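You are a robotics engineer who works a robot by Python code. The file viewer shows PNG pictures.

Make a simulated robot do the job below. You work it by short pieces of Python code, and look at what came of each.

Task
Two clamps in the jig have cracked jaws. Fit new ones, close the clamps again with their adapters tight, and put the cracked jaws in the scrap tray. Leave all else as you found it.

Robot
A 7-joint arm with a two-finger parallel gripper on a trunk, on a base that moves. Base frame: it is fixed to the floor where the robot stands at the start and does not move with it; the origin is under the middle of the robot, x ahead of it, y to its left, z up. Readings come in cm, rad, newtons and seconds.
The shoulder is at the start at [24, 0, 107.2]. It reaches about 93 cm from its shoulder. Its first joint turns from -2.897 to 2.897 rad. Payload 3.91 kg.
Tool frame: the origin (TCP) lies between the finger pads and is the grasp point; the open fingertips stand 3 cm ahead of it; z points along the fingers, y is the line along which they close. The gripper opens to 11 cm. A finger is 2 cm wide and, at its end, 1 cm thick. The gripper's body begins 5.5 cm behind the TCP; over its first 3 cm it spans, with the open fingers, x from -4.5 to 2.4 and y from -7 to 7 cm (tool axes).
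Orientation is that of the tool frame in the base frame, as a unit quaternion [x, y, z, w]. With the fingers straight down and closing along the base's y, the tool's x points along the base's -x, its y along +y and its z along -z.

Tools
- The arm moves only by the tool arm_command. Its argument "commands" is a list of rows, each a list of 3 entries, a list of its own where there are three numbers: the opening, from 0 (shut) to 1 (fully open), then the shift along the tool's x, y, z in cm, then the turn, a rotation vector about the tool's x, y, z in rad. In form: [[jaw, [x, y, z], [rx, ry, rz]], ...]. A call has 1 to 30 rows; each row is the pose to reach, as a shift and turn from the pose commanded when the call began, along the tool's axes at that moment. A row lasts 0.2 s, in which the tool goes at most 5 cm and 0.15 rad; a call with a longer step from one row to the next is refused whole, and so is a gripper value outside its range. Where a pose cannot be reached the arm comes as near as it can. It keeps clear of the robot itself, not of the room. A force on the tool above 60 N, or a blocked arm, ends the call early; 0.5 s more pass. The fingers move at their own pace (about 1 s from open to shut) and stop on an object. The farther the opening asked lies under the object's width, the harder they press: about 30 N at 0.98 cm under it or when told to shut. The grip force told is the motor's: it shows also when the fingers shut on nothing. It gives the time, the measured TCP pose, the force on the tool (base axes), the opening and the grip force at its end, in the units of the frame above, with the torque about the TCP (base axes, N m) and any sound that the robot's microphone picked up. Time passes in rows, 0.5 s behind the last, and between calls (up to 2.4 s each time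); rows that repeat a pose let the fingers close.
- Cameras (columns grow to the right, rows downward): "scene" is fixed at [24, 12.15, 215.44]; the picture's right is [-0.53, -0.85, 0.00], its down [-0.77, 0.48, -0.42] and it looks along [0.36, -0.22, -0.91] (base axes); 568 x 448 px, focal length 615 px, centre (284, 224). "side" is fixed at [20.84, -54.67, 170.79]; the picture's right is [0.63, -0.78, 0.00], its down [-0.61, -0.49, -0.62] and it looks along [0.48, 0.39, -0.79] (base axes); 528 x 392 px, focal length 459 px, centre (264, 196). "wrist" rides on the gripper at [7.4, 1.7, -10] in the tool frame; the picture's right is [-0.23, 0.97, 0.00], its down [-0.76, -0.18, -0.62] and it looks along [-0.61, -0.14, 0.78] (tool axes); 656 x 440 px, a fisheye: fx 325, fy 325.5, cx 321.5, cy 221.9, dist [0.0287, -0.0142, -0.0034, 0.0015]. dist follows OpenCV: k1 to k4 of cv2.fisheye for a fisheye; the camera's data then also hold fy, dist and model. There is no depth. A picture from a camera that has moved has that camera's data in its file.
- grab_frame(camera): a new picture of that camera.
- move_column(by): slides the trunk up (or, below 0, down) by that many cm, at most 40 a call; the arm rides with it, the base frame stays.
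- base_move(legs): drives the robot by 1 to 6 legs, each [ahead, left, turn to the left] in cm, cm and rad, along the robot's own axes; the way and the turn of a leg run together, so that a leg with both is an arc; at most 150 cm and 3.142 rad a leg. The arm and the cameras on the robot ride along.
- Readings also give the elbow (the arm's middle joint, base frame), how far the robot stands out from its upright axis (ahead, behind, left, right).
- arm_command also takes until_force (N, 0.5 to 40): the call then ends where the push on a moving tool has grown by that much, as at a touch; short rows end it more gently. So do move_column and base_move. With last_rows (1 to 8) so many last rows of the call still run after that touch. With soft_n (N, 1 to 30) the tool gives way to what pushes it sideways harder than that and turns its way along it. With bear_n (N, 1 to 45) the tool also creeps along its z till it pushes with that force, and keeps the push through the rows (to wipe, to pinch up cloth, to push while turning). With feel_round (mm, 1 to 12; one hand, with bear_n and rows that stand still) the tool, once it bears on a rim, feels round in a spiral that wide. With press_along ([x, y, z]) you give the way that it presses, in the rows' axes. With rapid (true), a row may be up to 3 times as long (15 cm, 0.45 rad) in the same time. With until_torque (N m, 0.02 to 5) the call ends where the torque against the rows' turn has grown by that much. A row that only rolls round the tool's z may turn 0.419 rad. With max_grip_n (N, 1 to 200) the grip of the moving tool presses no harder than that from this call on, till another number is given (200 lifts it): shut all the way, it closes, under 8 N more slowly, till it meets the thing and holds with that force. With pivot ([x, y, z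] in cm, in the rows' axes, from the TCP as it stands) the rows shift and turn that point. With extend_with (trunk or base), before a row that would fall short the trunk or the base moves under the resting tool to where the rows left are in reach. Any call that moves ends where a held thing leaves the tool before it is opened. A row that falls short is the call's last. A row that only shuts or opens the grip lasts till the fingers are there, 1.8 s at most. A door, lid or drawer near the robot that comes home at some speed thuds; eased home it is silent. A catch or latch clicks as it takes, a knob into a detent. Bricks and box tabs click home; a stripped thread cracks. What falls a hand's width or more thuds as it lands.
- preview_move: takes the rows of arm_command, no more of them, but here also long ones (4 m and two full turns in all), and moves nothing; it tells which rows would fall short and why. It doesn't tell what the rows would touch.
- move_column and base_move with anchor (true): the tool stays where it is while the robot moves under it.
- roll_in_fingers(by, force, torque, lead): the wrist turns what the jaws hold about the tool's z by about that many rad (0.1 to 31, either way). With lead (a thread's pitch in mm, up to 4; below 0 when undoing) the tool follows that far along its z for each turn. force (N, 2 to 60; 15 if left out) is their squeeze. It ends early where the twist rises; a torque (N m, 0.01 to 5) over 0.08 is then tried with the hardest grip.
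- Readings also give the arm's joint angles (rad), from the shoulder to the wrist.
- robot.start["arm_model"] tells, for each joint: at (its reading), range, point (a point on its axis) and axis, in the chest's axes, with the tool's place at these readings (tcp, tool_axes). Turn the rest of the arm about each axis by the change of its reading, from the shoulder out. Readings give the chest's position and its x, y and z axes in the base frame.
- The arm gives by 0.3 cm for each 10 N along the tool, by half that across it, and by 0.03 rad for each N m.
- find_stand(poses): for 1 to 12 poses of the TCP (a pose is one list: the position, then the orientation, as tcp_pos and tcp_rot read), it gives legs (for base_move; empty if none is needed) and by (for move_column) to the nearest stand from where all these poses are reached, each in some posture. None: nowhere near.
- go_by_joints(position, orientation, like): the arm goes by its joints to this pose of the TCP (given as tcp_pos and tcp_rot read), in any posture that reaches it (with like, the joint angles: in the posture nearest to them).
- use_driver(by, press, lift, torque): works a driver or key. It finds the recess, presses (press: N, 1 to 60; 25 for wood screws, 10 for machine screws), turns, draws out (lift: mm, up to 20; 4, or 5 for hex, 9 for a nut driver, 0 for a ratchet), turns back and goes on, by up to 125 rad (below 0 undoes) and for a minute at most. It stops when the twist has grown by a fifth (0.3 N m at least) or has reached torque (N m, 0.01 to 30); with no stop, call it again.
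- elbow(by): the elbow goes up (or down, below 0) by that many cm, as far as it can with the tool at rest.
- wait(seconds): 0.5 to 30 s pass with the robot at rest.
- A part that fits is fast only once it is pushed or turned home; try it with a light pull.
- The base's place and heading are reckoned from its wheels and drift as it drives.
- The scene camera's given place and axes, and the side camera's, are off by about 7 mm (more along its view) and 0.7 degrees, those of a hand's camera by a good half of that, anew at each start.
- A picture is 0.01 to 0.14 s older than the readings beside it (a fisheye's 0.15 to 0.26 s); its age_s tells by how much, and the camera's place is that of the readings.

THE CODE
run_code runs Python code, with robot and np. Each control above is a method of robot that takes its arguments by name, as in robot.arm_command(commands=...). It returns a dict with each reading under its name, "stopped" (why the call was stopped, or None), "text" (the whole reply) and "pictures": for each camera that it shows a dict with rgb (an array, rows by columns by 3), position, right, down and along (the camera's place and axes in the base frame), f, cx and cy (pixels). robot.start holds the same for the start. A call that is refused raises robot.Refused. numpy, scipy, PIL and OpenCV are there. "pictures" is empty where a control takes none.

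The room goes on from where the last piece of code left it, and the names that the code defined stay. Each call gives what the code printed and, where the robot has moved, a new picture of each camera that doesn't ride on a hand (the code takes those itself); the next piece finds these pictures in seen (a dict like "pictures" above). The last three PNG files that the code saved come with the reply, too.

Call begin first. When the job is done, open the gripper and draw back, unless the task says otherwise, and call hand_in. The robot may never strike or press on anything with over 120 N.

Request:
begin()

```text
The code runs in /workdir/runs/start0.
time: 0.0
tcp_pos: [58.25, 23.76, 110.37]
tcp_rot: [0.001, 1.0, 0.0, 0.001]
contact_force: [0.4, -0.5, 0.2]
torque: [-0.01, 0.01, -0.01]
grip_width: 11.0
gripper_force: 0.1
joint angles: [-1.621, 1.878, 1.15, 1.89, -2.011, -1.848, -0.398]
elbow: [25.44, 34.28, 119.31]
trunk travel left (down, up): [-58.7, 9.5]
robot x, y, heading: [0.28, -0.03, 0.002]
stands out: [63.0, 34.0, 41.2, 34.0]
chest position: [14.01, -0.01, 107.18]
chest axes: [[1.0, 0.0, 0.0], [0.0, 1.0, 0.0], [0.0, 0.0, 1.0]]
at 0 s; pictures: scene, side
```

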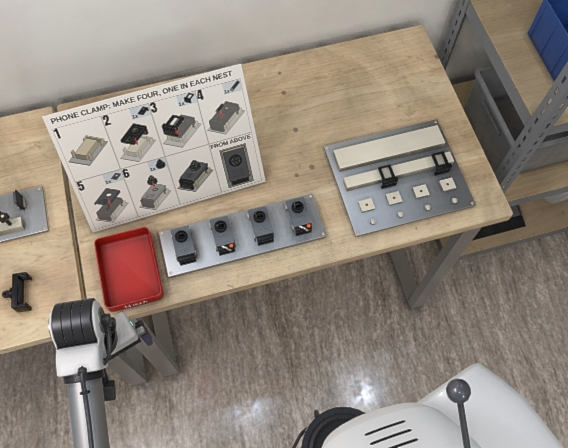

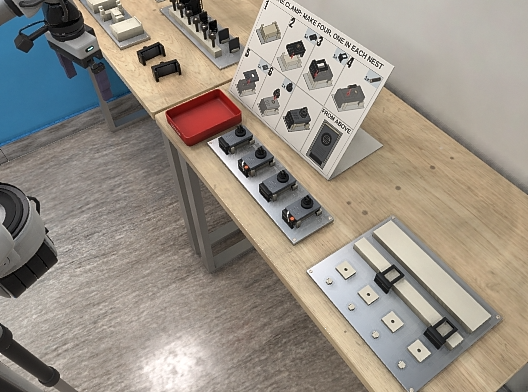

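```python
from PIL import Image
import cv2
print(robot.start.keys())
for k,v in robot.start.items():
    if k not in('pictures',): print(k, v)
P=robot.start['pictures']
for n,p in P.items():
    print(n,{k:v for k,v in p.items() if k!='rgb'})
def crop(p,box,s,name):
    im=Image.fromarray(p['rgb'] if isinstance(p,dict) else p).crop(box)
    im=im.resize((int(im.width*s),int(im.height*s)),Image.BICUBIC); im.save(name)
crop(P['scene'],(30,50,290,240),4.5,'a.png')
crop(P['scene'],(80,170,350,320),4.5,'b.png')
r=robot.grab_frame(camera='wrist')
print(r['text'])
p=r['pictures']['wrist']
print({k:v for k,v in p.items() if k!='rgb'})
Image.fromarray(p['rgb']).save('c.png')
```

```text
dict_keys(['stopped', 'text', 'time', 'tcp_pos', 'tcp_rot', 'contact_force', 'torque', 'grip_width', 'gripper_force', 'joint angles', 'elbow', 'trunk travel left (down, up)', 'robot x, y, heading', 'stands out', 'chest position', 'chest axes', 'pictures', 'arm_model'])
stopped None
text time: 0.0
tcp_pos: [58.25, 23.76, 110.37]
tcp_rot: [0.001, 1.0, 0.0, 0.001]
contact_force: [0.4, -0.5, 0.2]
torque: [-0.01, 0.01, -0.01]
grip_width: 11.0
gripper_force: 0.1
joint angles: [-1.621, 1.878, 1.15, 1.89, -2.011, -1.848, -0.398]
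elbow: [25.44, 34.28, 119.31]
trunk travel left (down, up): [-58.7, 9.5]
robot x, y, heading: [0.28, -0.03, 0.002]
stands out: [63.0, 34.0, 41.2, 34.0]
chest position: [14.01, -0.01, 107.18]
chest axes: [[1.0, 0.0, 0.0], [0.0, 1.0, 0.0], [0.0, 0.0, 1.0]]
time 0.0
tcp_pos [58.25, 23.76, 110.37]
tcp_rot [0.001, 1.0, 0.0, 0.001]
contact_force [0.4, -0.5, 0.2]
torque [-0.01, 0.01, -0.01]
grip_width 11.0
gripper_force 0.1
joint angles [-1.621, 1.878, 1.15, 1.89, -2.011, -1.848, -0.398]
elbow [25.44, 34.28, 119.31]
trunk travel left (down, up) [-58.7, 9.5]
robot x, y, heading [0.28, -0.03, 0.002]
stands out [63.0, 34.0, 41.2, 34.0]
chest position [14.01, -0.01, 107.18]
chest axes [[1.0, 0.0, 0.0], [0.0, 1.0, 0.0], [0.0, 0.0, 1.0]]
arm_model {'at': [-1.62228, 1.87763, 1.15, 1.89089, -2.01027, -1.84778, -0.39741], 'range': [[-2.86234, 2.86234], [-1.15192, 2.16421], [-2.56563, 2.56563], [0.03491, 2.56563], [-2.86234, 2.86234], [-2.00713, 2.00713], [-3.00197, 3.00197]], 'point': [[10.0, 0.0, 10.0], [10.0, 0.0, 0.0], [9.47, 10.28, 3.26], [11.47, 34.0, 12.25], [22.54, 32.82, 16.85], [44.25, 23.72, 23.57], [44.26, 23.72, 16.57]], 'axis': [[0.0, 0.0, -1.0], [0.9987, 0.0514, 0.0], [-0.049, 0.952, 0.302], [0.3937, 0.2963, -0.8702], [0.8867, -0.3719, 0.2745], [-0.3868, -0.9222, -0.0001], [0.001, -0.0004, -1.0]], 'slides': [False, False, False, False, False, False, False], 'tcp': [44.27, 23.71, 3.07], 'tool_axes': [[-1.0, -0.0003, -0.001], [-0.0003, 1.0, -0.0004], [0.001, -0.0004, -1.0]]}
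scene {'position': array([ 24.  ,  12.15, 215.44]), 'right': array([-0.5281, -0.8492,  0.    ]), 'down': array([-0.7709,  0.4795, -0.4193]), 'along': array([ 0.356 , -0.2214, -0.9079]), 'f': 615.4, 'cx': 284.0, 'cy': 224.0, 'age_s': 0.088}
wrist {'position': array([ 50.79,  25.34, 120.44]), 'right': array([ 2.272e-01,  9.738e-01, -6.000e-04]), 'down': array([ 0.7606, -0.177 ,  0.6246]), 'along': array([ 0.6082, -0.1424, -0.781 ]), 'f': 325.0, 'cx': 321.5, 'cy': 221.9, 'fy': 325.5, 'dist': array([ 0.0287, -0.0142, -0.0034,  0.0015]), 'model': 'fisheye', 'age_s': 0.192}
side {'position': array([ 20.84, -54.67, 170.79]), 'right': array([ 0.6281, -0.7782,  0.    ]), 'down': array([-0.6123, -0.4942, -0.6172]), 'along': array([ 0.4803,  0.3876, -0.7868]), 'f': 458.9, 'cx': 264.0, 'cy': 196.0, 'age_s': 0.09}
taken
{'position': array([ 50.79,  25.34, 120.44]), 'right': array([ 2.272e-01,  9.738e-01, -6.000e-04]), 'down': array([ 0.7606, -0.177 ,  0.6246]), 'along': array([ 0.6082, -0.1424, -0.781 ]), 'f': 325.0, 'cx': 321.5, 'cy': 221.9, 'fy': 325.5, 'dist': array([ 0.0287, -0.0142, -0.0034,  0.0015]), 'model': 'fisheye', 'age_s': 0.192}
at 0 s; pictures: a.png, b.png, c.png
```

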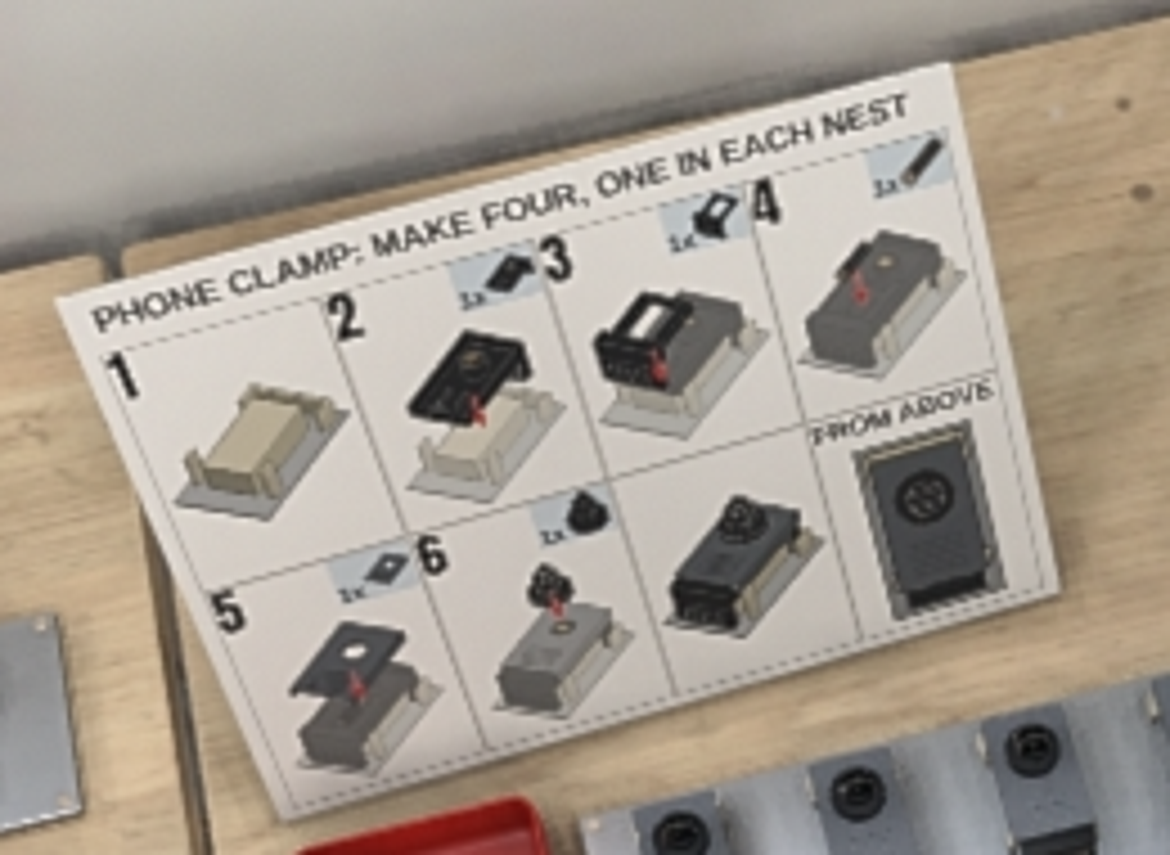

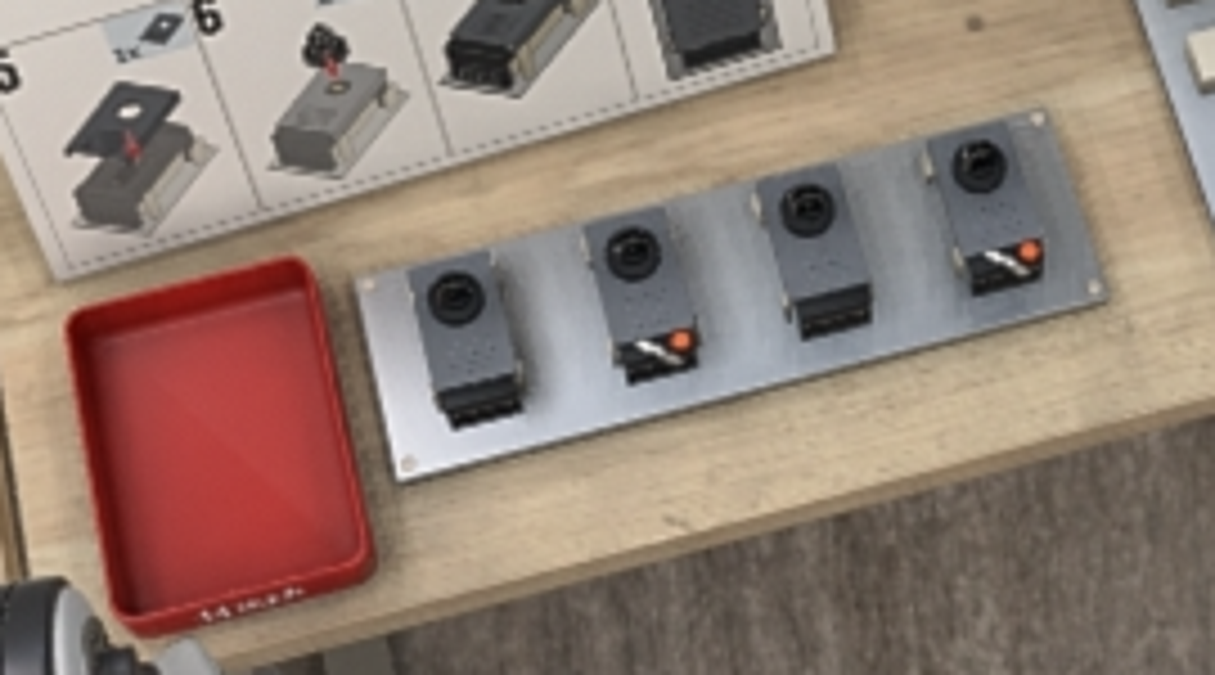

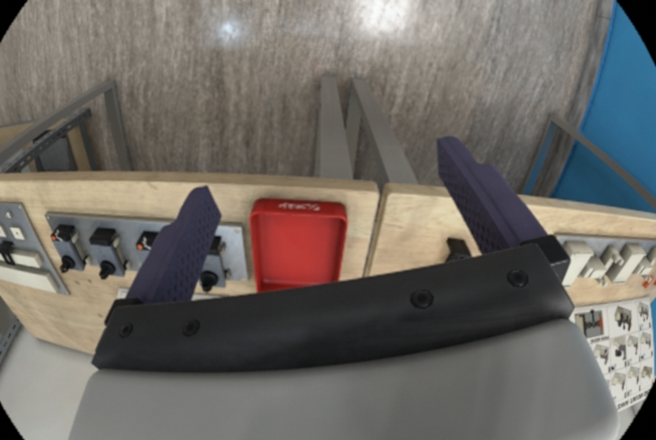

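```python
crop(P['side'],(150,70,350,260),5.5,'a.png')
crop(P['side'],(295,200,515,392),5,'b.png')
crop(P['scene'],(310,105,490,245),6,'c.png')
```

```text
at 0 s; pictures: a.png, b.png, c.png
```

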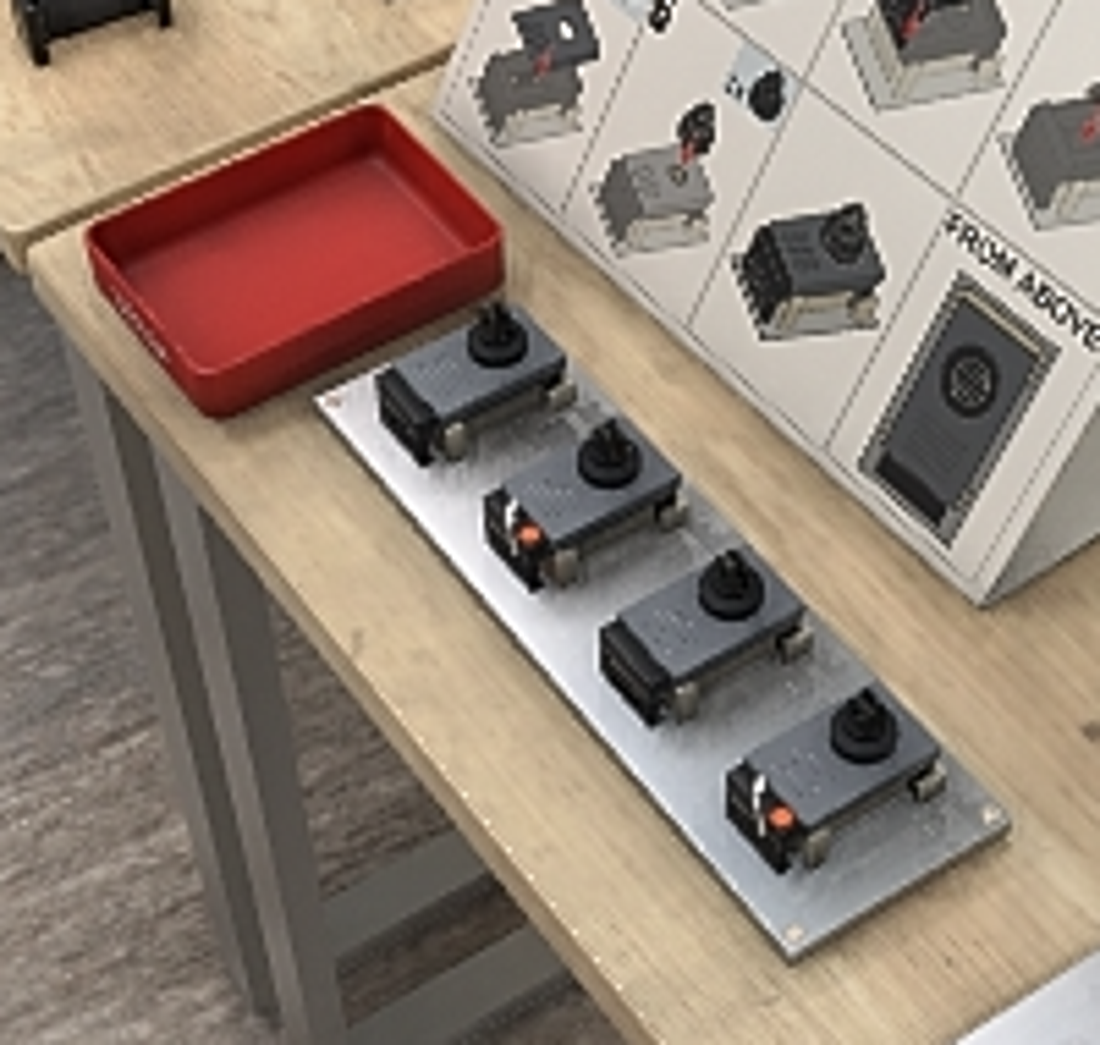

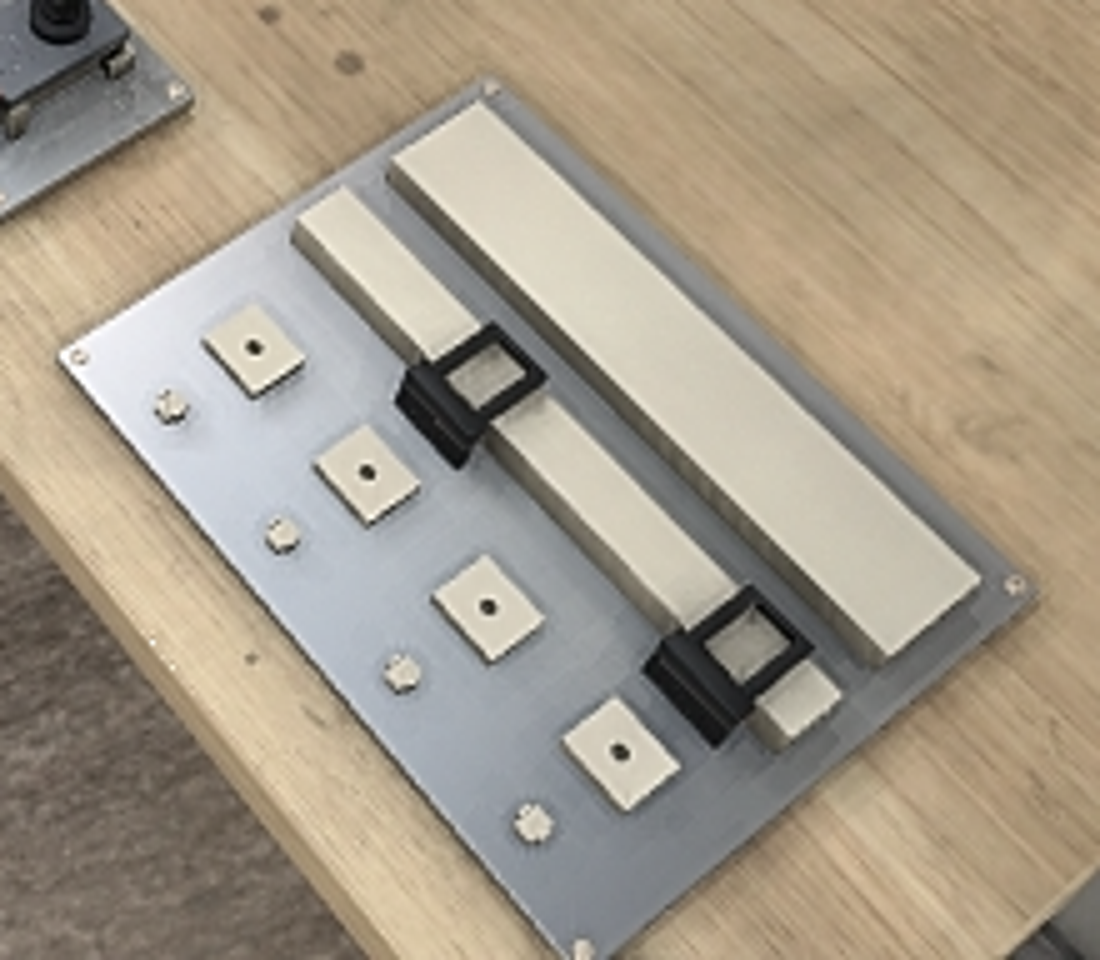

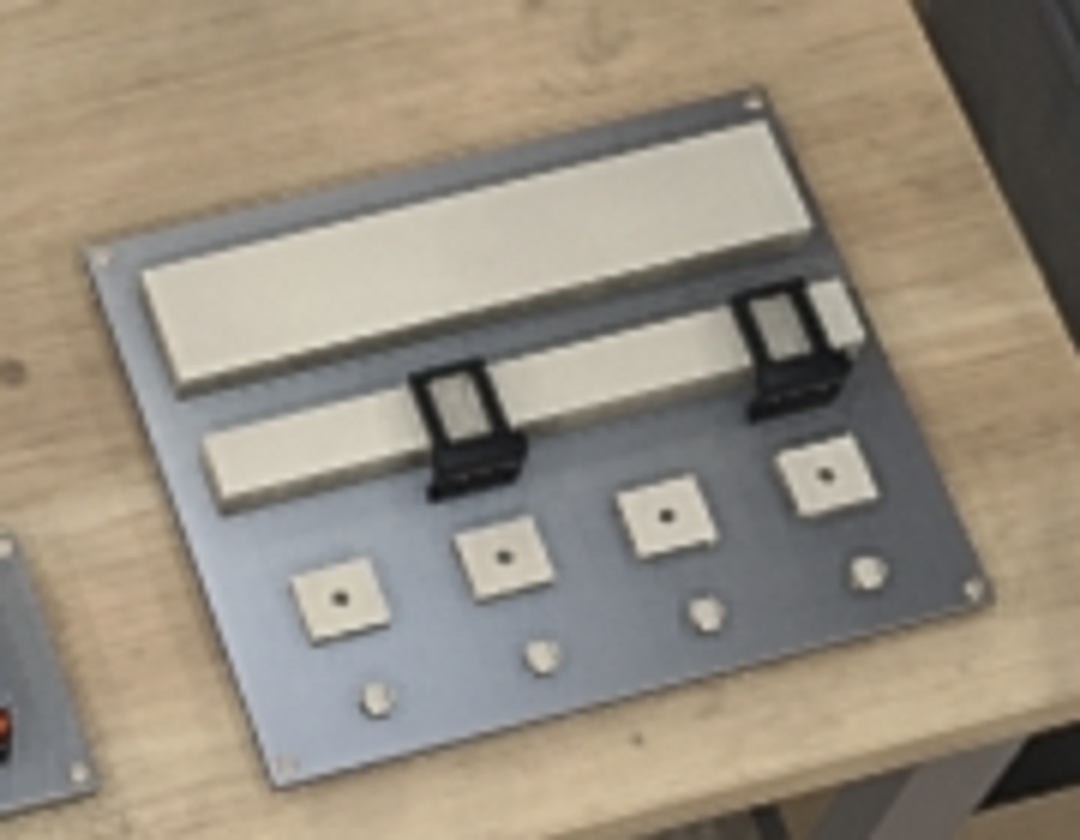

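```python
from scipy.spatial.transform import Rotation as Rot
def ray(p,u,v):
    if p.get('model')=='fisheye':
        K=np.array([[p['f'],0,p['cx']],[0,p['fy'],p['cy']],[0,0,1.]])
        xd=(u-p['cx'])/p['f']; yd=(v-p['cy'])/p['fy']; td=np.hypot(xd,yd); k=p['dist']; t=td
        for _ in range(20):
            t=t-(t*(1+k[0]*t**2+k[1]*t**4+k[2]*t**6+k[3]*t**8)-td)/(1+3*k[0]*t**2+5*k[1]*t**4+7*k[2]*t**6+9*k[3]*t**8)
        c=np.array([xd/max(td,1e-9)*np.sin(t),yd/max(td,1e-9)*np.sin(t),np.cos(t)])
    else:
        c=np.array([(u-p['cx'])/p['f'],(v-p['cy'])/p['f'],1.])
    d=c[0]*np.array(p['right'])+c[1]*np.array(p['down'])+c[2]*np.array(p['along'])
    return np.array(p['position'],float),d/np.linalg.norm(d)
def proj(p,X):
    X=np.asarray(X,float)-np.array(p['position'])
    x=X@np.array(p['right']);y=X@np.array(p['down']);z=X@np.array(p['along'])
    if p.get('model')=='fisheye':
        r=np.hypot(x,y);t=np.arctan2(r,z);k=p['dist']
        td=t*(1+k[0]*t**2+k[1]*t**4+k[2]*t**6+k[3]*t**8)
        return np.stack([p['cx']+p['f']*td*x/np.maximum(r,1e-9),p['cy']+p['fy']*td*y/np.maximum(r,1e-9)],-1)
    return np.stack([p['cx']+p['f']*x/z,p['cy']+p['f']*y/z],-1)
def tri(obs):
    A=np.zeros((3,3));b=np.zeros(3);rs=[]
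    for p,u,v in obs:
        o,d=ray(p,u,v);M=np.eye(3)-np.outer(d,d);A+=M;b+=M@o;rs.append((o,M))
    X=np.linalg.solve(A,b)
    return X,[round(float(np.linalg.norm(M@(X-o))),3) for o,M in rs]
def onz(p,u,v,z):
    o,d=ray(p,u,v);return o+d*(z-o[2])/d[2]
np.set_printoptions(precision=3,suppress=True)
sc=P['scene'];sd=P['side']
def s1(x,y):return (sc,80+x/4.5-.5,170+y/4.5-.5)
def s2(x,y):return (sc,310+x/6-.5,105+y/6-.5)
def d1(x,y):return (sd,150+x/5.5-.5,70+y/5.5-.5)
def d2(x,y):return (sd,295+x/5-.5,200+y/5-.5)
for n,o in dict(jigFL=[s1(408,463),d1(335,402)],jigFR=[s1(1094,287),d1(795,934)],jigBR=[s1(1038,119),d1(992,816)],
 dot2=[s1(681,341),d1(529,537)],dot4=[s1(1029,251),d1(782,818)],
 ad1=[s1(457,297),d1(497,338)],ad2=[s1(633,252),d1(610,456)],ad3=[s1(807,208),d1(731,586)],ad4=[s1(979,164),d1(864,727)],
 pFL=[s2(286,768),d2(79,357)],pFR=[s2(974,590),d2(582,950)],pBL=[s2(103,260),d2(490,89)],pBR=[s2(753,103),d2(1015,585)],
 h1=[s2(340,598),d2(254,347)],h2=[s2(504,557),d2(367,472)],h3=[s2(666,516),d2(488,607)],h4=[s2(826,475),d2(620,751)],
 trayFR=[s1(368,565),d1(205,372)],trayBL=[s1(70,320),d1(378,106)]).items():
    print(n,*tri(o))
```

```text
jigFL [77.604  8.585 86.413] [0.289, 0.289]
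jigFR [ 67.754 -25.603  85.937] [0.332, 0.332]
jigBR [ 77.483 -28.457  85.841] [0.273, 0.273]
dot2 [74.948 -5.714 89.341] [0.304, 0.304]
dot4 [ 70.088 -23.013  89.043] [0.315, 0.315]
ad1 [82.462  2.618 90.433] [0.218, 0.218]
ad2 [80.082 -5.965 90.28 ] [0.216, 0.216]
ad3 [ 77.635 -14.574  90.095] [0.255, 0.255]
ad4 [ 75.196 -23.243  89.947] [0.282, 0.282]
pFL [ 63.947 -32.712  85.245] [0.316, 0.316]
pFR [ 56.097 -60.542  84.467] [0.356, 0.356]
pBL [ 86.84  -39.349  85.352] [0.194, 0.194]
pBR [ 79.232 -67.339  84.43 ] [0.202, 0.202]
h1 [ 68.549 -38.352  86.058] [0.344, 0.344]
h2 [ 66.692 -44.959  85.857] [0.34, 0.34]
h3 [ 64.828 -51.579  85.649] [0.36, 0.36]
h4 [ 62.998 -58.214  85.481] [0.349, 0.349]
trayFR [73.217 12.589 89.006] [0.005, 0.005]
trayBL [92.409 19.368 88.866] [0.067, 0.067]
at 0 s; pictures: none, as the robot has not moved
```

```python
r=robot.base_move(legs=[[0,0,-0.278],[14,-5,0]])
print(r['text'])
```

```text
time: 2.6
tcp_pos: [74.57, -1.86, 110.33]
tcp_rot: [0.14, 0.99, 0.0, 0.0]
contact_force: [0.3, 0.7, 0.5]
torque: [0.01, 0.02, 0.0]
grip_width: 11.0
gripper_force: 0.1
joint angles: [-1.621, 1.878, 1.15, 1.89, -2.011, -1.848, -0.398]
elbow: [46.04, 17.05, 119.29]
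trunk travel left (down, up): [-58.7, 9.5]
robot x, y, heading: [12.12, -8.68, -0.279]
stands out: [63.0, 34.0, 41.2, 34.0]
chest position: [25.5, -12.43, 107.22]
chest axes: [[0.9613, -0.2756, -0.0003], [0.2756, 0.9613, 0.0], [0.0003, 0.0, 1.0]]
at 3 s; pictures: scene, side
```

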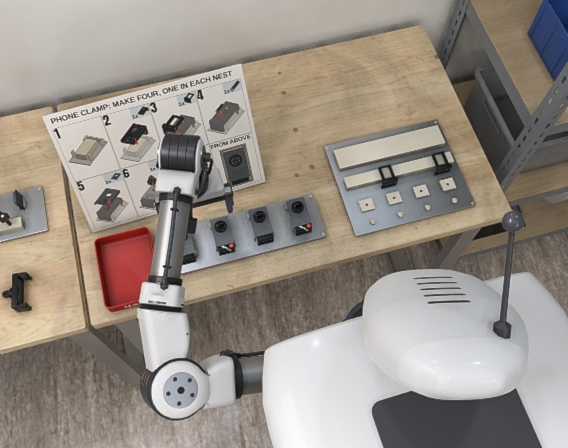

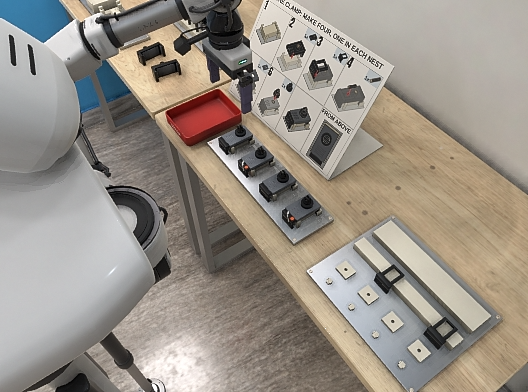

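```python
A0=-0.278
RT=Rot.from_euler('z',A0).as_matrix()   # table->base
def T2B(x): return RT@np.asarray(x,float)
def B2T(x): return RT.T@np.asarray(x,float)
RD=np.array([[-1.,0,0],[0,1,0],[0,0,-1]])
def ori(yaw=0,pitch=0,roll=0):
    # tool orientation in table frame; pitch>0 fingers point forward (+u); roll>0 fingers point to +v
    return Rot.from_euler('z',yaw).as_matrix()@Rot.from_euler('y',-pitch).as_matrix()@Rot.from_euler('x',roll).as_matrix()@RD
S={'r':r,'jaw':1.0}
def pose(r=None):
    r=r or S['r']
    return B2T(r['tcp_pos']),RT.T@Rot.from_quat(r['tcp_rot']).as_matrix()
def rep(r=None,tag=''):
    r=r or S['r'];p,R=pose(r)
    e=Rot.from_matrix(R@RD.T).as_rotvec()
    snd=[l for l in r['text'].split('\n') if not any(l.startswith(k) for k in ('time','tcp_','contact_f','torque','grip','joint a','elbow','trunk tr','robot x','stands','chest'))]
    print(tag,'p',np.round(p,2),'rv',np.round(e,3),'F',np.round(B2T(r['contact_force']),1),'T',np.round(B2T(r['torque']),2),'w',r['grip_width'],'gf',r['gripper_force'],'stop',r['stopped'],snd if snd else '')
def rows_to(p1,R1,jaw,step=3.0,astep=0.12,p0=None,R0=None):
    if p0 is None: p0,R0=pose()
    d=R0.T@(np.asarray(p1,float)-p0); rv=Rot.from_matrix(R0.T@R1).as_rotvec()
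    n=int(max(1,np.ceil(np.linalg.norm(d)/step),np.ceil(np.linalg.norm(rv)/astep)))
    return [[jaw,(d*i/n).tolist(),(rv*i/n).tolist()] for i in range(1,n+1)]
def cmd(rows,**kw):
    r=robot.arm_command(commands=rows,**kw);S['r']=r;S['jaw']=rows[-1][0];return r
def goto(p1,R1=None,jaw=None,step=3.0,astep=0.12,hold=0,quiet=False,**kw):
    if R1 is None:R1=pose()[1]
    if jaw is None:jaw=S['jaw']
    while True:
        rows=rows_to(p1,R1,jaw,step,astep)
        if len(rows)+hold<=30:
            r=cmd(rows+[rows[-1]]*hold,**kw);break
        r=cmd(rows[:min(30,len(rows)-1)],**kw)
        if r['stopped']:break
    if not quiet or r['stopped']:rep()
    return r
def prev(p1,R1):
    return robot.preview_move(commands=rows_to(p1,R1,S['jaw'],8,0.3))['text']
W={}
def toT(p):
    q=dict(p)
    for k in('position','right','down','along'):q[k]=B2T(p[k])
    return q
def snap(name,cam='wrist',s=2,box=None,save=True):
    p=toT(robot.grab_frame(camera=cam)['pictures'][cam]);p['tcp']=pose();W[name]=p
    if save:crop(p,box or (0,0,p['rgb'].shape[1],p['rgb'].shape[0]),s,name+'.png')
    return p
scT=toT(sc);sdT=toT(sd)
for n,o in dict(BR=[(sc,265,182),(sd,329,180)],BL=[(sc,93,232),(sd,229,91)],TR=[(sc,241,64),(sd,395,61)]).items():
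    X,e=tri(o);print(n,B2T(X),e)
for n,x in dict(ad1=[82.462,2.618,90.433],ad2=[80.082,-5.965,90.28],ad4=[75.196,-23.243,89.947],h1=[68.549,-38.352,86.058],h4=[62.998,-58.214,85.481],tr=[73.217,12.589,89.006],tr2=[92.409,19.368,88.866]).items():print(n,B2T(x))
rep()
snap('w0')
```

```text
BR [89.627  3.06  85.027] [0.003, 0.003]
BL [87.357 44.733 85.823] [0.074, 0.074]
TR [103.521   3.647 112.932] [0.379, 0.379]
ad1 [78.578 25.148 90.433]
ad2 [78.644 16.241 90.28 ]
ad4 [78.688 -1.714 89.947]
h1 [ 76.442 -18.067  86.058]
h4 [ 76.555 -38.69   85.481]
tr [66.951 32.199 89.006]
tr2 [83.546 43.984 88.866]
 p [ 72.22  18.68 110.33] rv [ 0.     0.    -0.003] F [0.1 0.8 0.5] T [0.   0.02 0.  ] w 11.0 gf 0.1 stop None
at 3 s; pictures: w0.png
```

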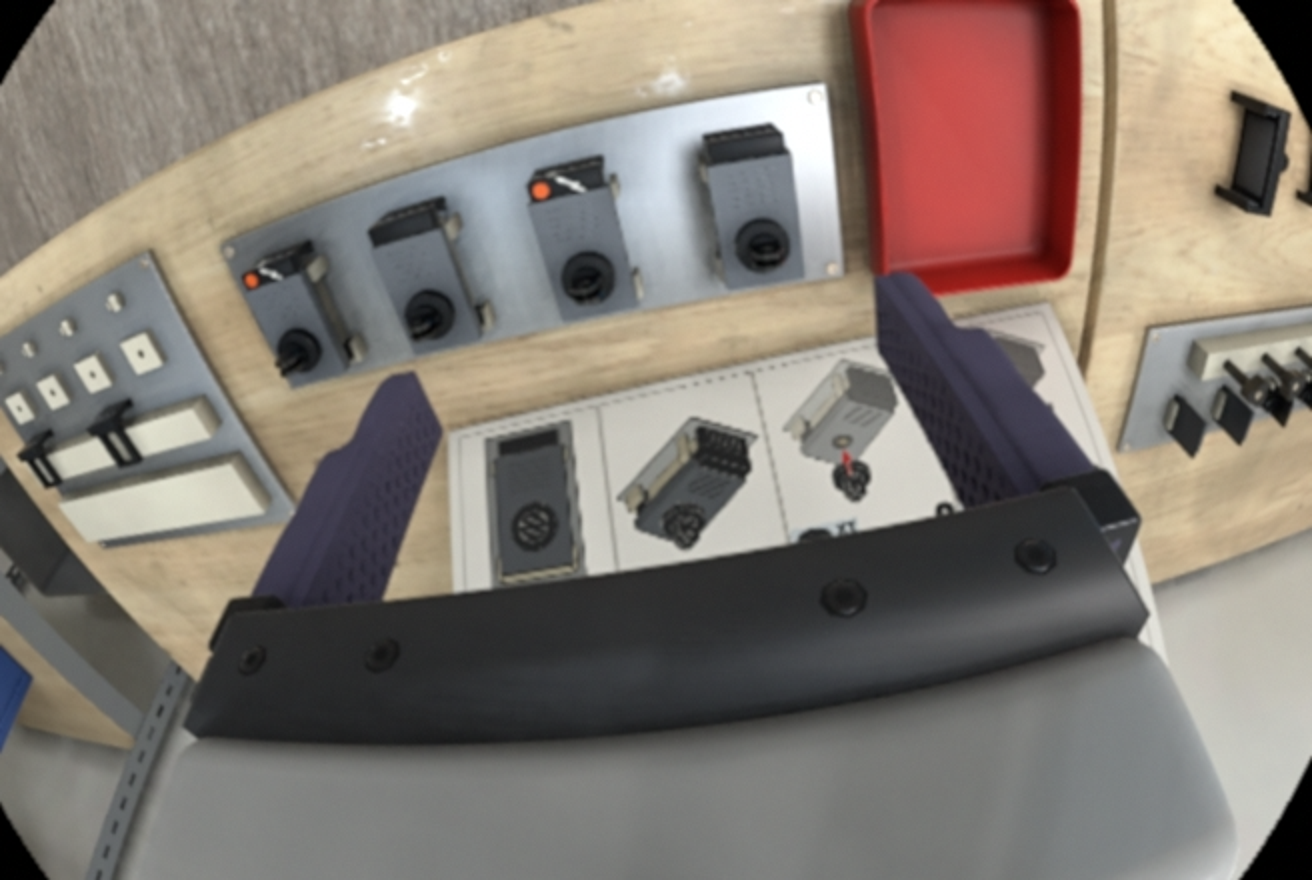

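```python
CAM=np.array([7.4,1.7,-10.])
def camto(c,R,**kw): return goto(np.asarray(c,float)-R@CAM,R,**kw)
R=ori(pitch=0.85)
print(prev(np.array([80,16,113.])-R@CAM,R))
```

```text
every row is in reach
at 3 s; pictures: scene, side
```

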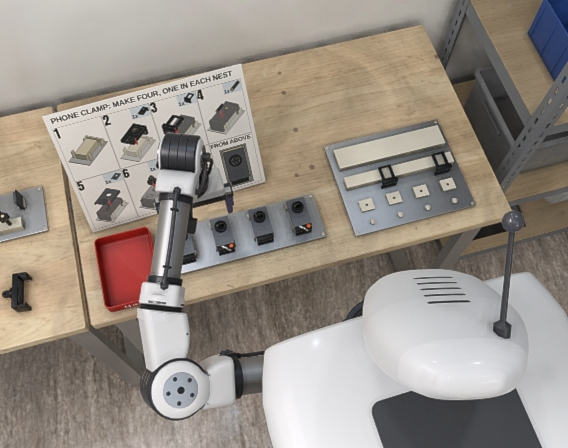

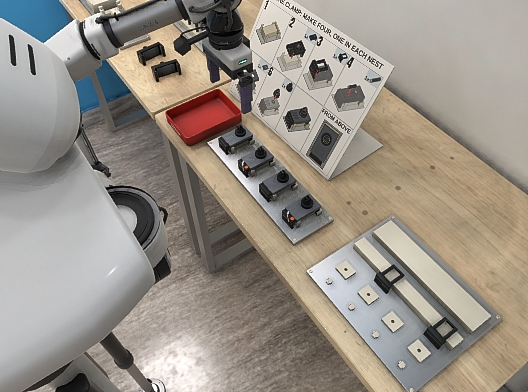

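```python
def rect(p,o,ex,ey,w,h,s,name=None):
    # orthographic view of a plane: o top-left, ex right, ey down (cm), s px per cm
    xs,ys=np.meshgrid((np.arange(int(w*s))+.5)/s,(np.arange(int(h*s))+.5)/s)
    X=np.asarray(o,float)+xs[...,None]*np.asarray(ex,float)+ys[...,None]*np.asarray(ey,float)
    uv=proj(p,X).astype(np.float32)
    im=cv2.remap(p['rgb'],uv[...,0],uv[...,1],cv2.INTER_CUBIC)
    if name:Image.fromarray(im).save(name+'.png')
    return im
sy=np.array([89.3-103.5,0,85-113.]);sy/=np.linalg.norm(sy)
camto([80,13,113],R)
p=snap('s1',save=False);rect(p,[103.3,25,113],[0,-1,0],sy,23,19,52,'a')
camto([80,26,113],R)
p=snap('s2',save=False);rect(p,[103,38,113],[0,-1,0],sy,23,19,52,'b')
camto([74,34,103],R)
p=snap('s3',save=False);rect(p,np.array([102.5,46,113])+sy*15,[0,-1,0],sy,28,17,45,'c')
```

```text
p [ 92.27  11.33 111.93] rv [ 0.002 -0.849  0.002] F [-0.9  0.5 -0.6] T [ 0.   -0.01 -0.04] w 11.0 gf 0.0 stop None ["joints allow a turn about the tool's z of: [3.665, -2.793]"]
 p [ 92.65  24.32 112.06] rv [-0.002 -0.85   0.   ] F [ 0.4 -0.3  0. ] T [ 0.01 -0.01 -0.02] w 11.0 gf 0.0 stop None ["joints allow a turn about the tool's z of: [3.142, -2.793]"]
 p [ 86.38  32.32 101.73] rv [-0.002 -0.852 -0.002] F [-0.5 -0.  -0.7] T [0. 0. 0.] w 11.0 gf 0.1 stop None ["joints allow a turn about the tool's z of: [2.967, -2.967]"]
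at 8 s; pictures: scene, side, a.png, b.png, c.png
```

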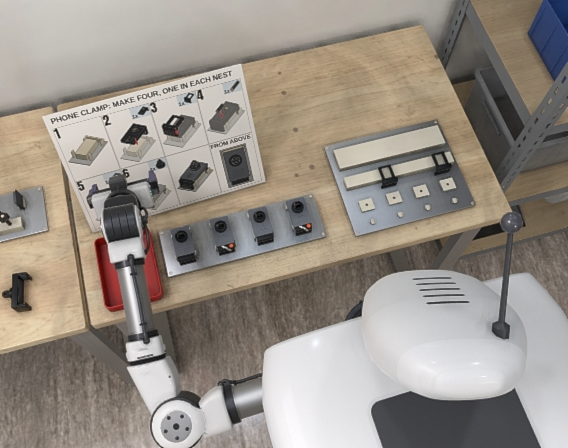

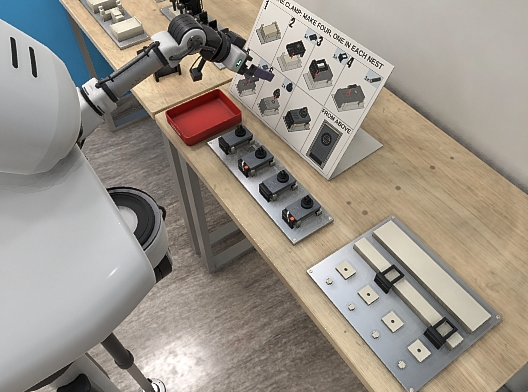

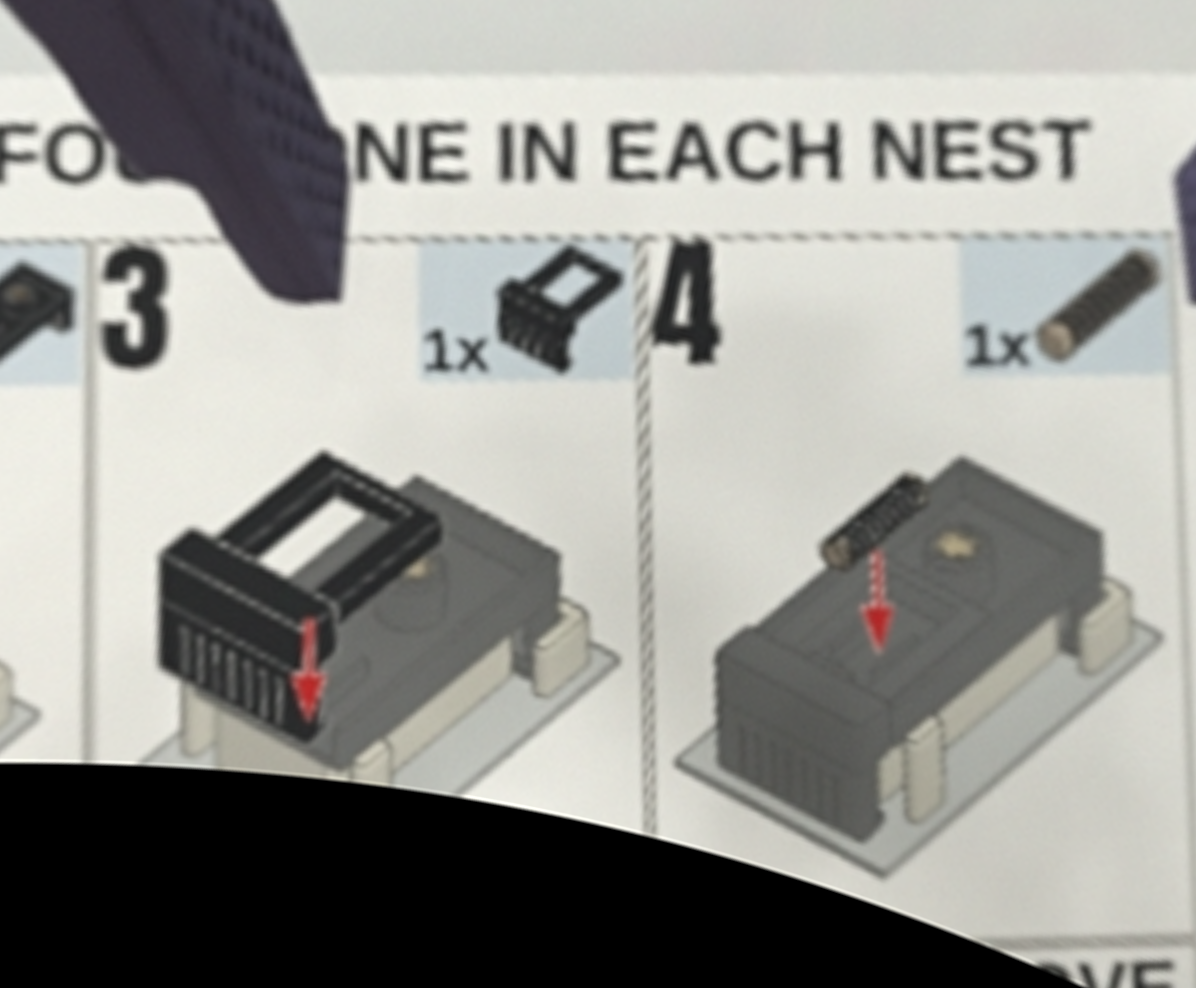

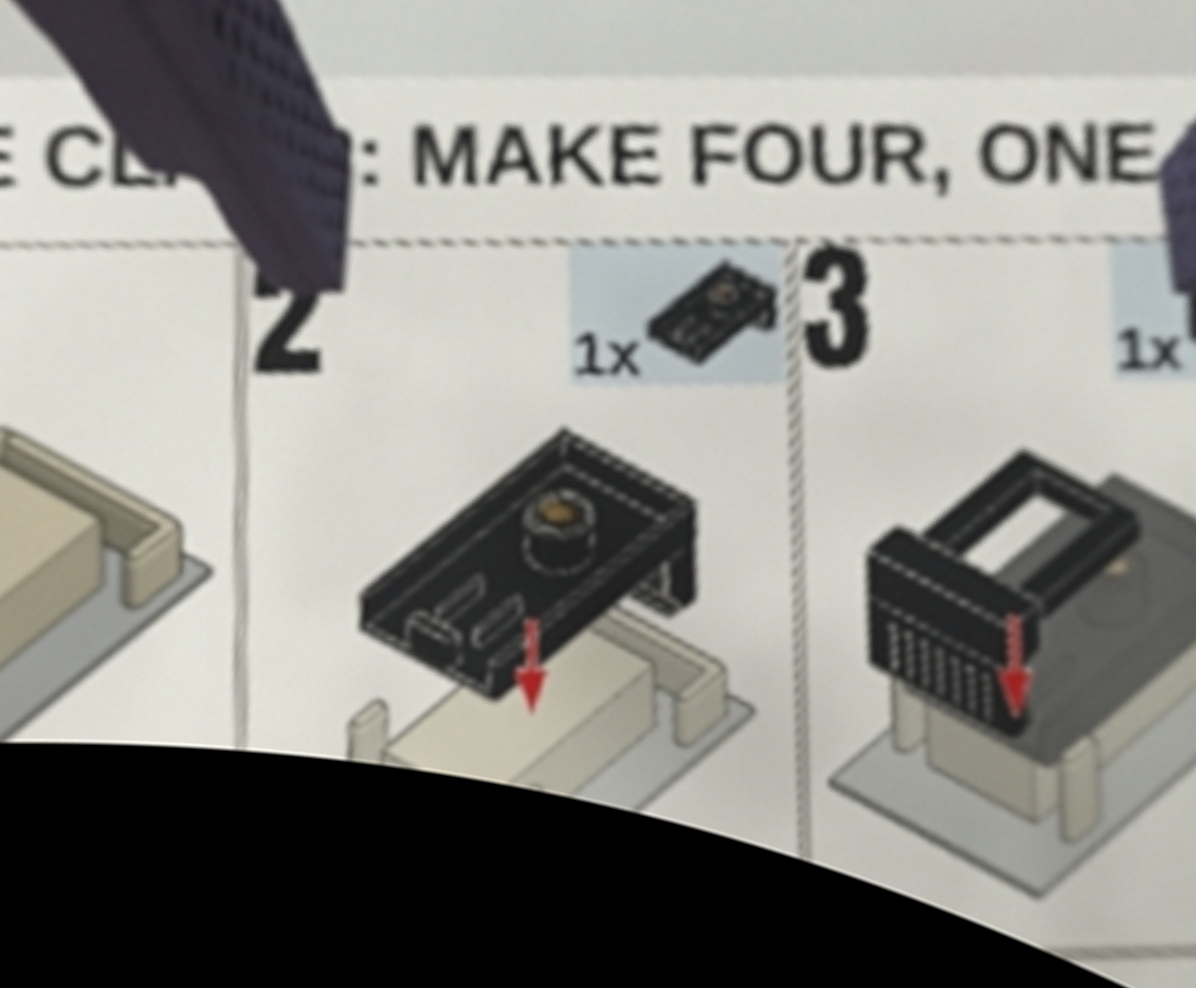

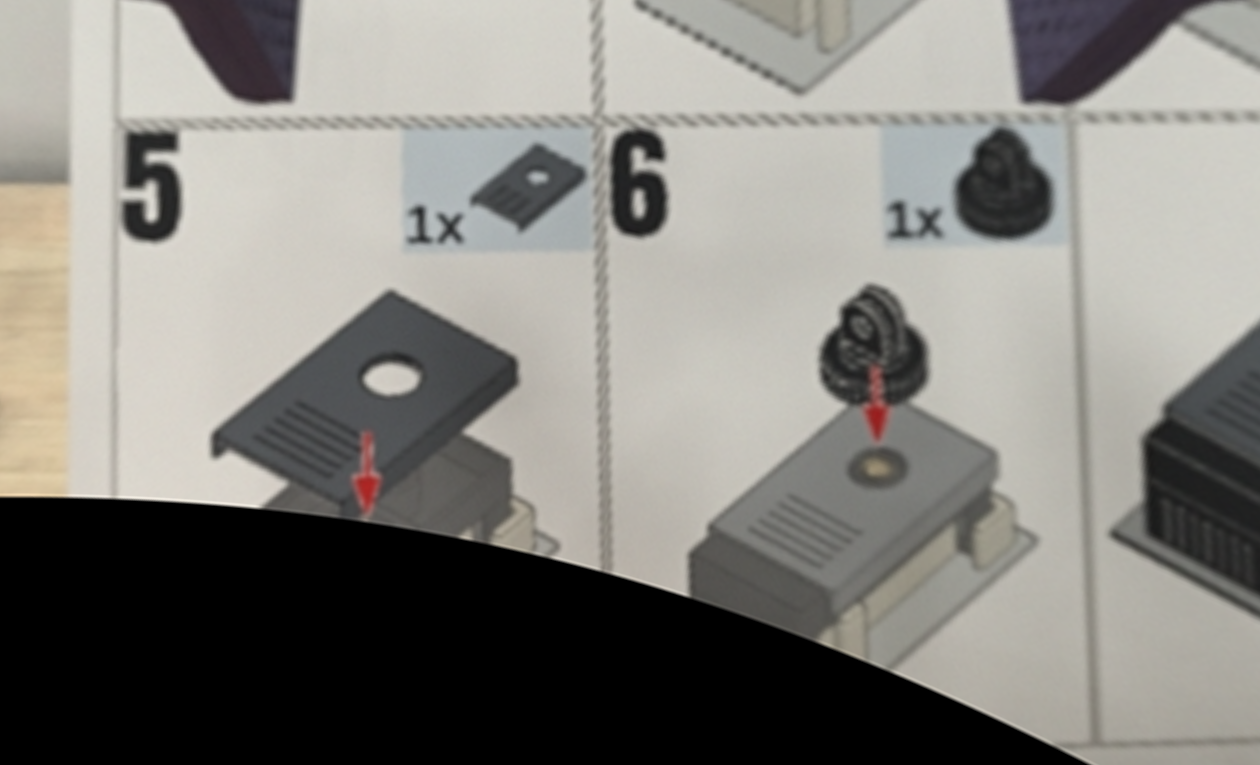

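```python
goto([74,25,108],ori())
print(prev([78,-28,102],ori()))
goto([78,-28,102],ori(),step=4)
snap('p0')
```

```text
p [ 74.03  25.1  108.13] rv [-0.004 -0.001  0.001] F [-0.1 -0.7  0.7] T [-0.01  0.02  0.01] w 11.0 gf 0.0 stop None ["joints allow a turn about the tool's z of: [3.142, -0.698]"]
every row is in reach
 p [ 77.84 -27.98 101.5 ] rv [0.006 0.003 0.003] F [ 0.2  0.1 -0.2] T [-0.01 -0.    0.01] w 11.0 gf 0.1 stop None ["joints allow a turn about the tool's z of: [4.538, -1.571]"]
at 13 s; pictures: scene, side, p0.png
```

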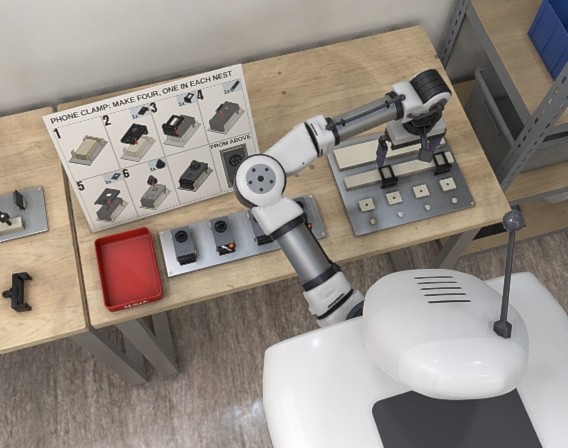

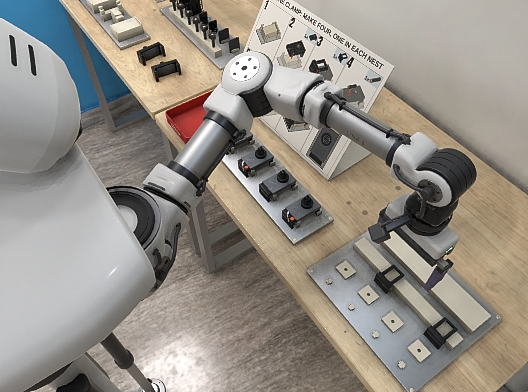

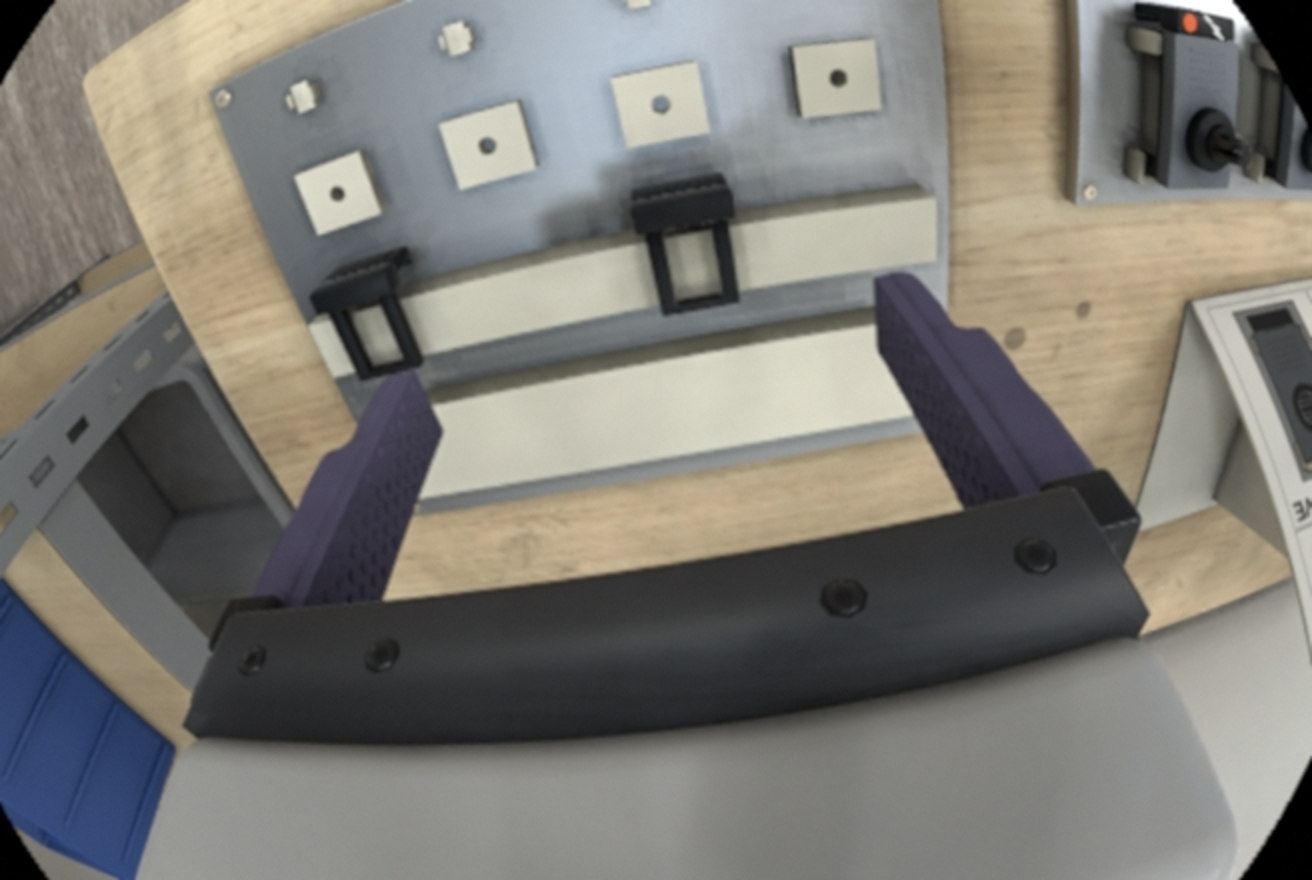

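```python
for i in range(3):
    cmd([[1,[0,0,0],[0,0,0]]]);print(S['r']['tcp_pos'],S['r']['tcp_rot'],S['r']['joint angles'], B2T(S['r']['chest position']))
for i in range(3):
    cmd([[1,[0,0,-1],[0,0,0]]]);print(pose()[0],S['r']['tcp_rot'])
    cmd([[1,[0,0,1],[0,0,0]]]);print(pose()[0],S['r']['tcp_rot'])
for i in range(2):
    cmd([[1,[0,1,0],[0,0,0]]]);print(pose()[0],S['r']['tcp_rot'])
    cmd([[1,[0,-1,0],[0,0,0]]]);print(pose()[0],S['r']['tcp_rot'])
for i in range(2):
    p=snap('t',save=False);p0,R0=pose();print(R0.T@(p['position']-p0),R0.T@p['right'],R0.T@p['down'],R0.T@p['along'])
print(S['r']['text'])
```

```text
[67.2, -48.27, 101.45] [0.137, 0.991, 0.002, -0.001] [-0.461, 1.885, 1.414, 1.866, -1.918, -1.627, -1.443] [ 28.056  -5.023 107.23 ]
[67.2, -48.25, 101.46] [0.137, 0.991, 0.002, -0.001] [-0.463, 1.885, 1.414, 1.866, -1.918, -1.627, -1.443] [ 28.041  -5.007 107.23 ]
[67.18, -48.26, 101.47] [0.137, 0.991, 0.002, -0.001] [-0.461, 1.885, 1.414, 1.866, -1.918, -1.627, -1.443] [ 28.041  -5.007 107.24 ]
[ 78.03  -27.928 102.46 ] [0.137, 0.991, 0.001, 0.0]
[ 78.084 -28.006 101.72 ] [0.137, 0.991, 0.002, -0.001]
[ 77.905 -28.109 102.62 ] [0.137, 0.991, 0.001, 0.0]
[ 78.069 -28.063 101.68 ] [0.137, 0.991, 0.002, -0.001]
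[ 78.106 -28.083 102.7  ] [0.137, 0.991, 0.001, 0.0]
[ 78.066 -28.199 101.69 ] [0.137, 0.991, 0.002, -0.001]
[ 78.02  -27.089 101.76 ] [0.137, 0.991, 0.001, 0.0]
[ 78.006 -28.06  101.57 ] [0.137, 0.991, 0.003, 0.001]
[ 77.952 -26.89  101.72 ] [0.136, 0.991, 0.001, 0.001]
[ 78.023 -27.941 101.67 ] [0.136, 0.991, 0.002, 0.001]
[  7.389   1.751 -10.123] [-0.229  0.973  0.   ] [-0.764 -0.18  -0.62 ] [-0.603 -0.142  0.785]
[  7.389   1.751 -10.123] [-0.229  0.973  0.   ] [-0.764 -0.18  -0.62 ] [-0.603 -0.142  0.785]
time: 19.6
tcp_pos: [67.36, -48.28, 101.67]
tcp_rot: [0.136, 0.991, 0.002, 0.001]
contact_force: [0.1, 1.1, 0.1]
torque: [0.0, 0.01, 0.0]
grip_width: 11.0
gripper_force: 0.0
joint angles: [-0.463, 1.876, 1.401, 1.868, -1.913, -1.641, -1.447]
elbow: [69.24, -12.57, 118.64]
joints allow a turn about the tool's z of: [4.538, -1.571]
trunk travel left (down, up): [-58.7, 9.5]
robot x, y, heading: [12.16, -8.7, -0.279]
stands out: [68.5, 34.0, 34.0, 34.0]
chest position: [25.56, -12.44, 107.24]
chest axes: [[0.9613, -0.2755, 0.0], [0.2755, 0.9613, 0.0], [0.0, 0.0, 1.0]]
at 20 s; pictures: scene, side
```

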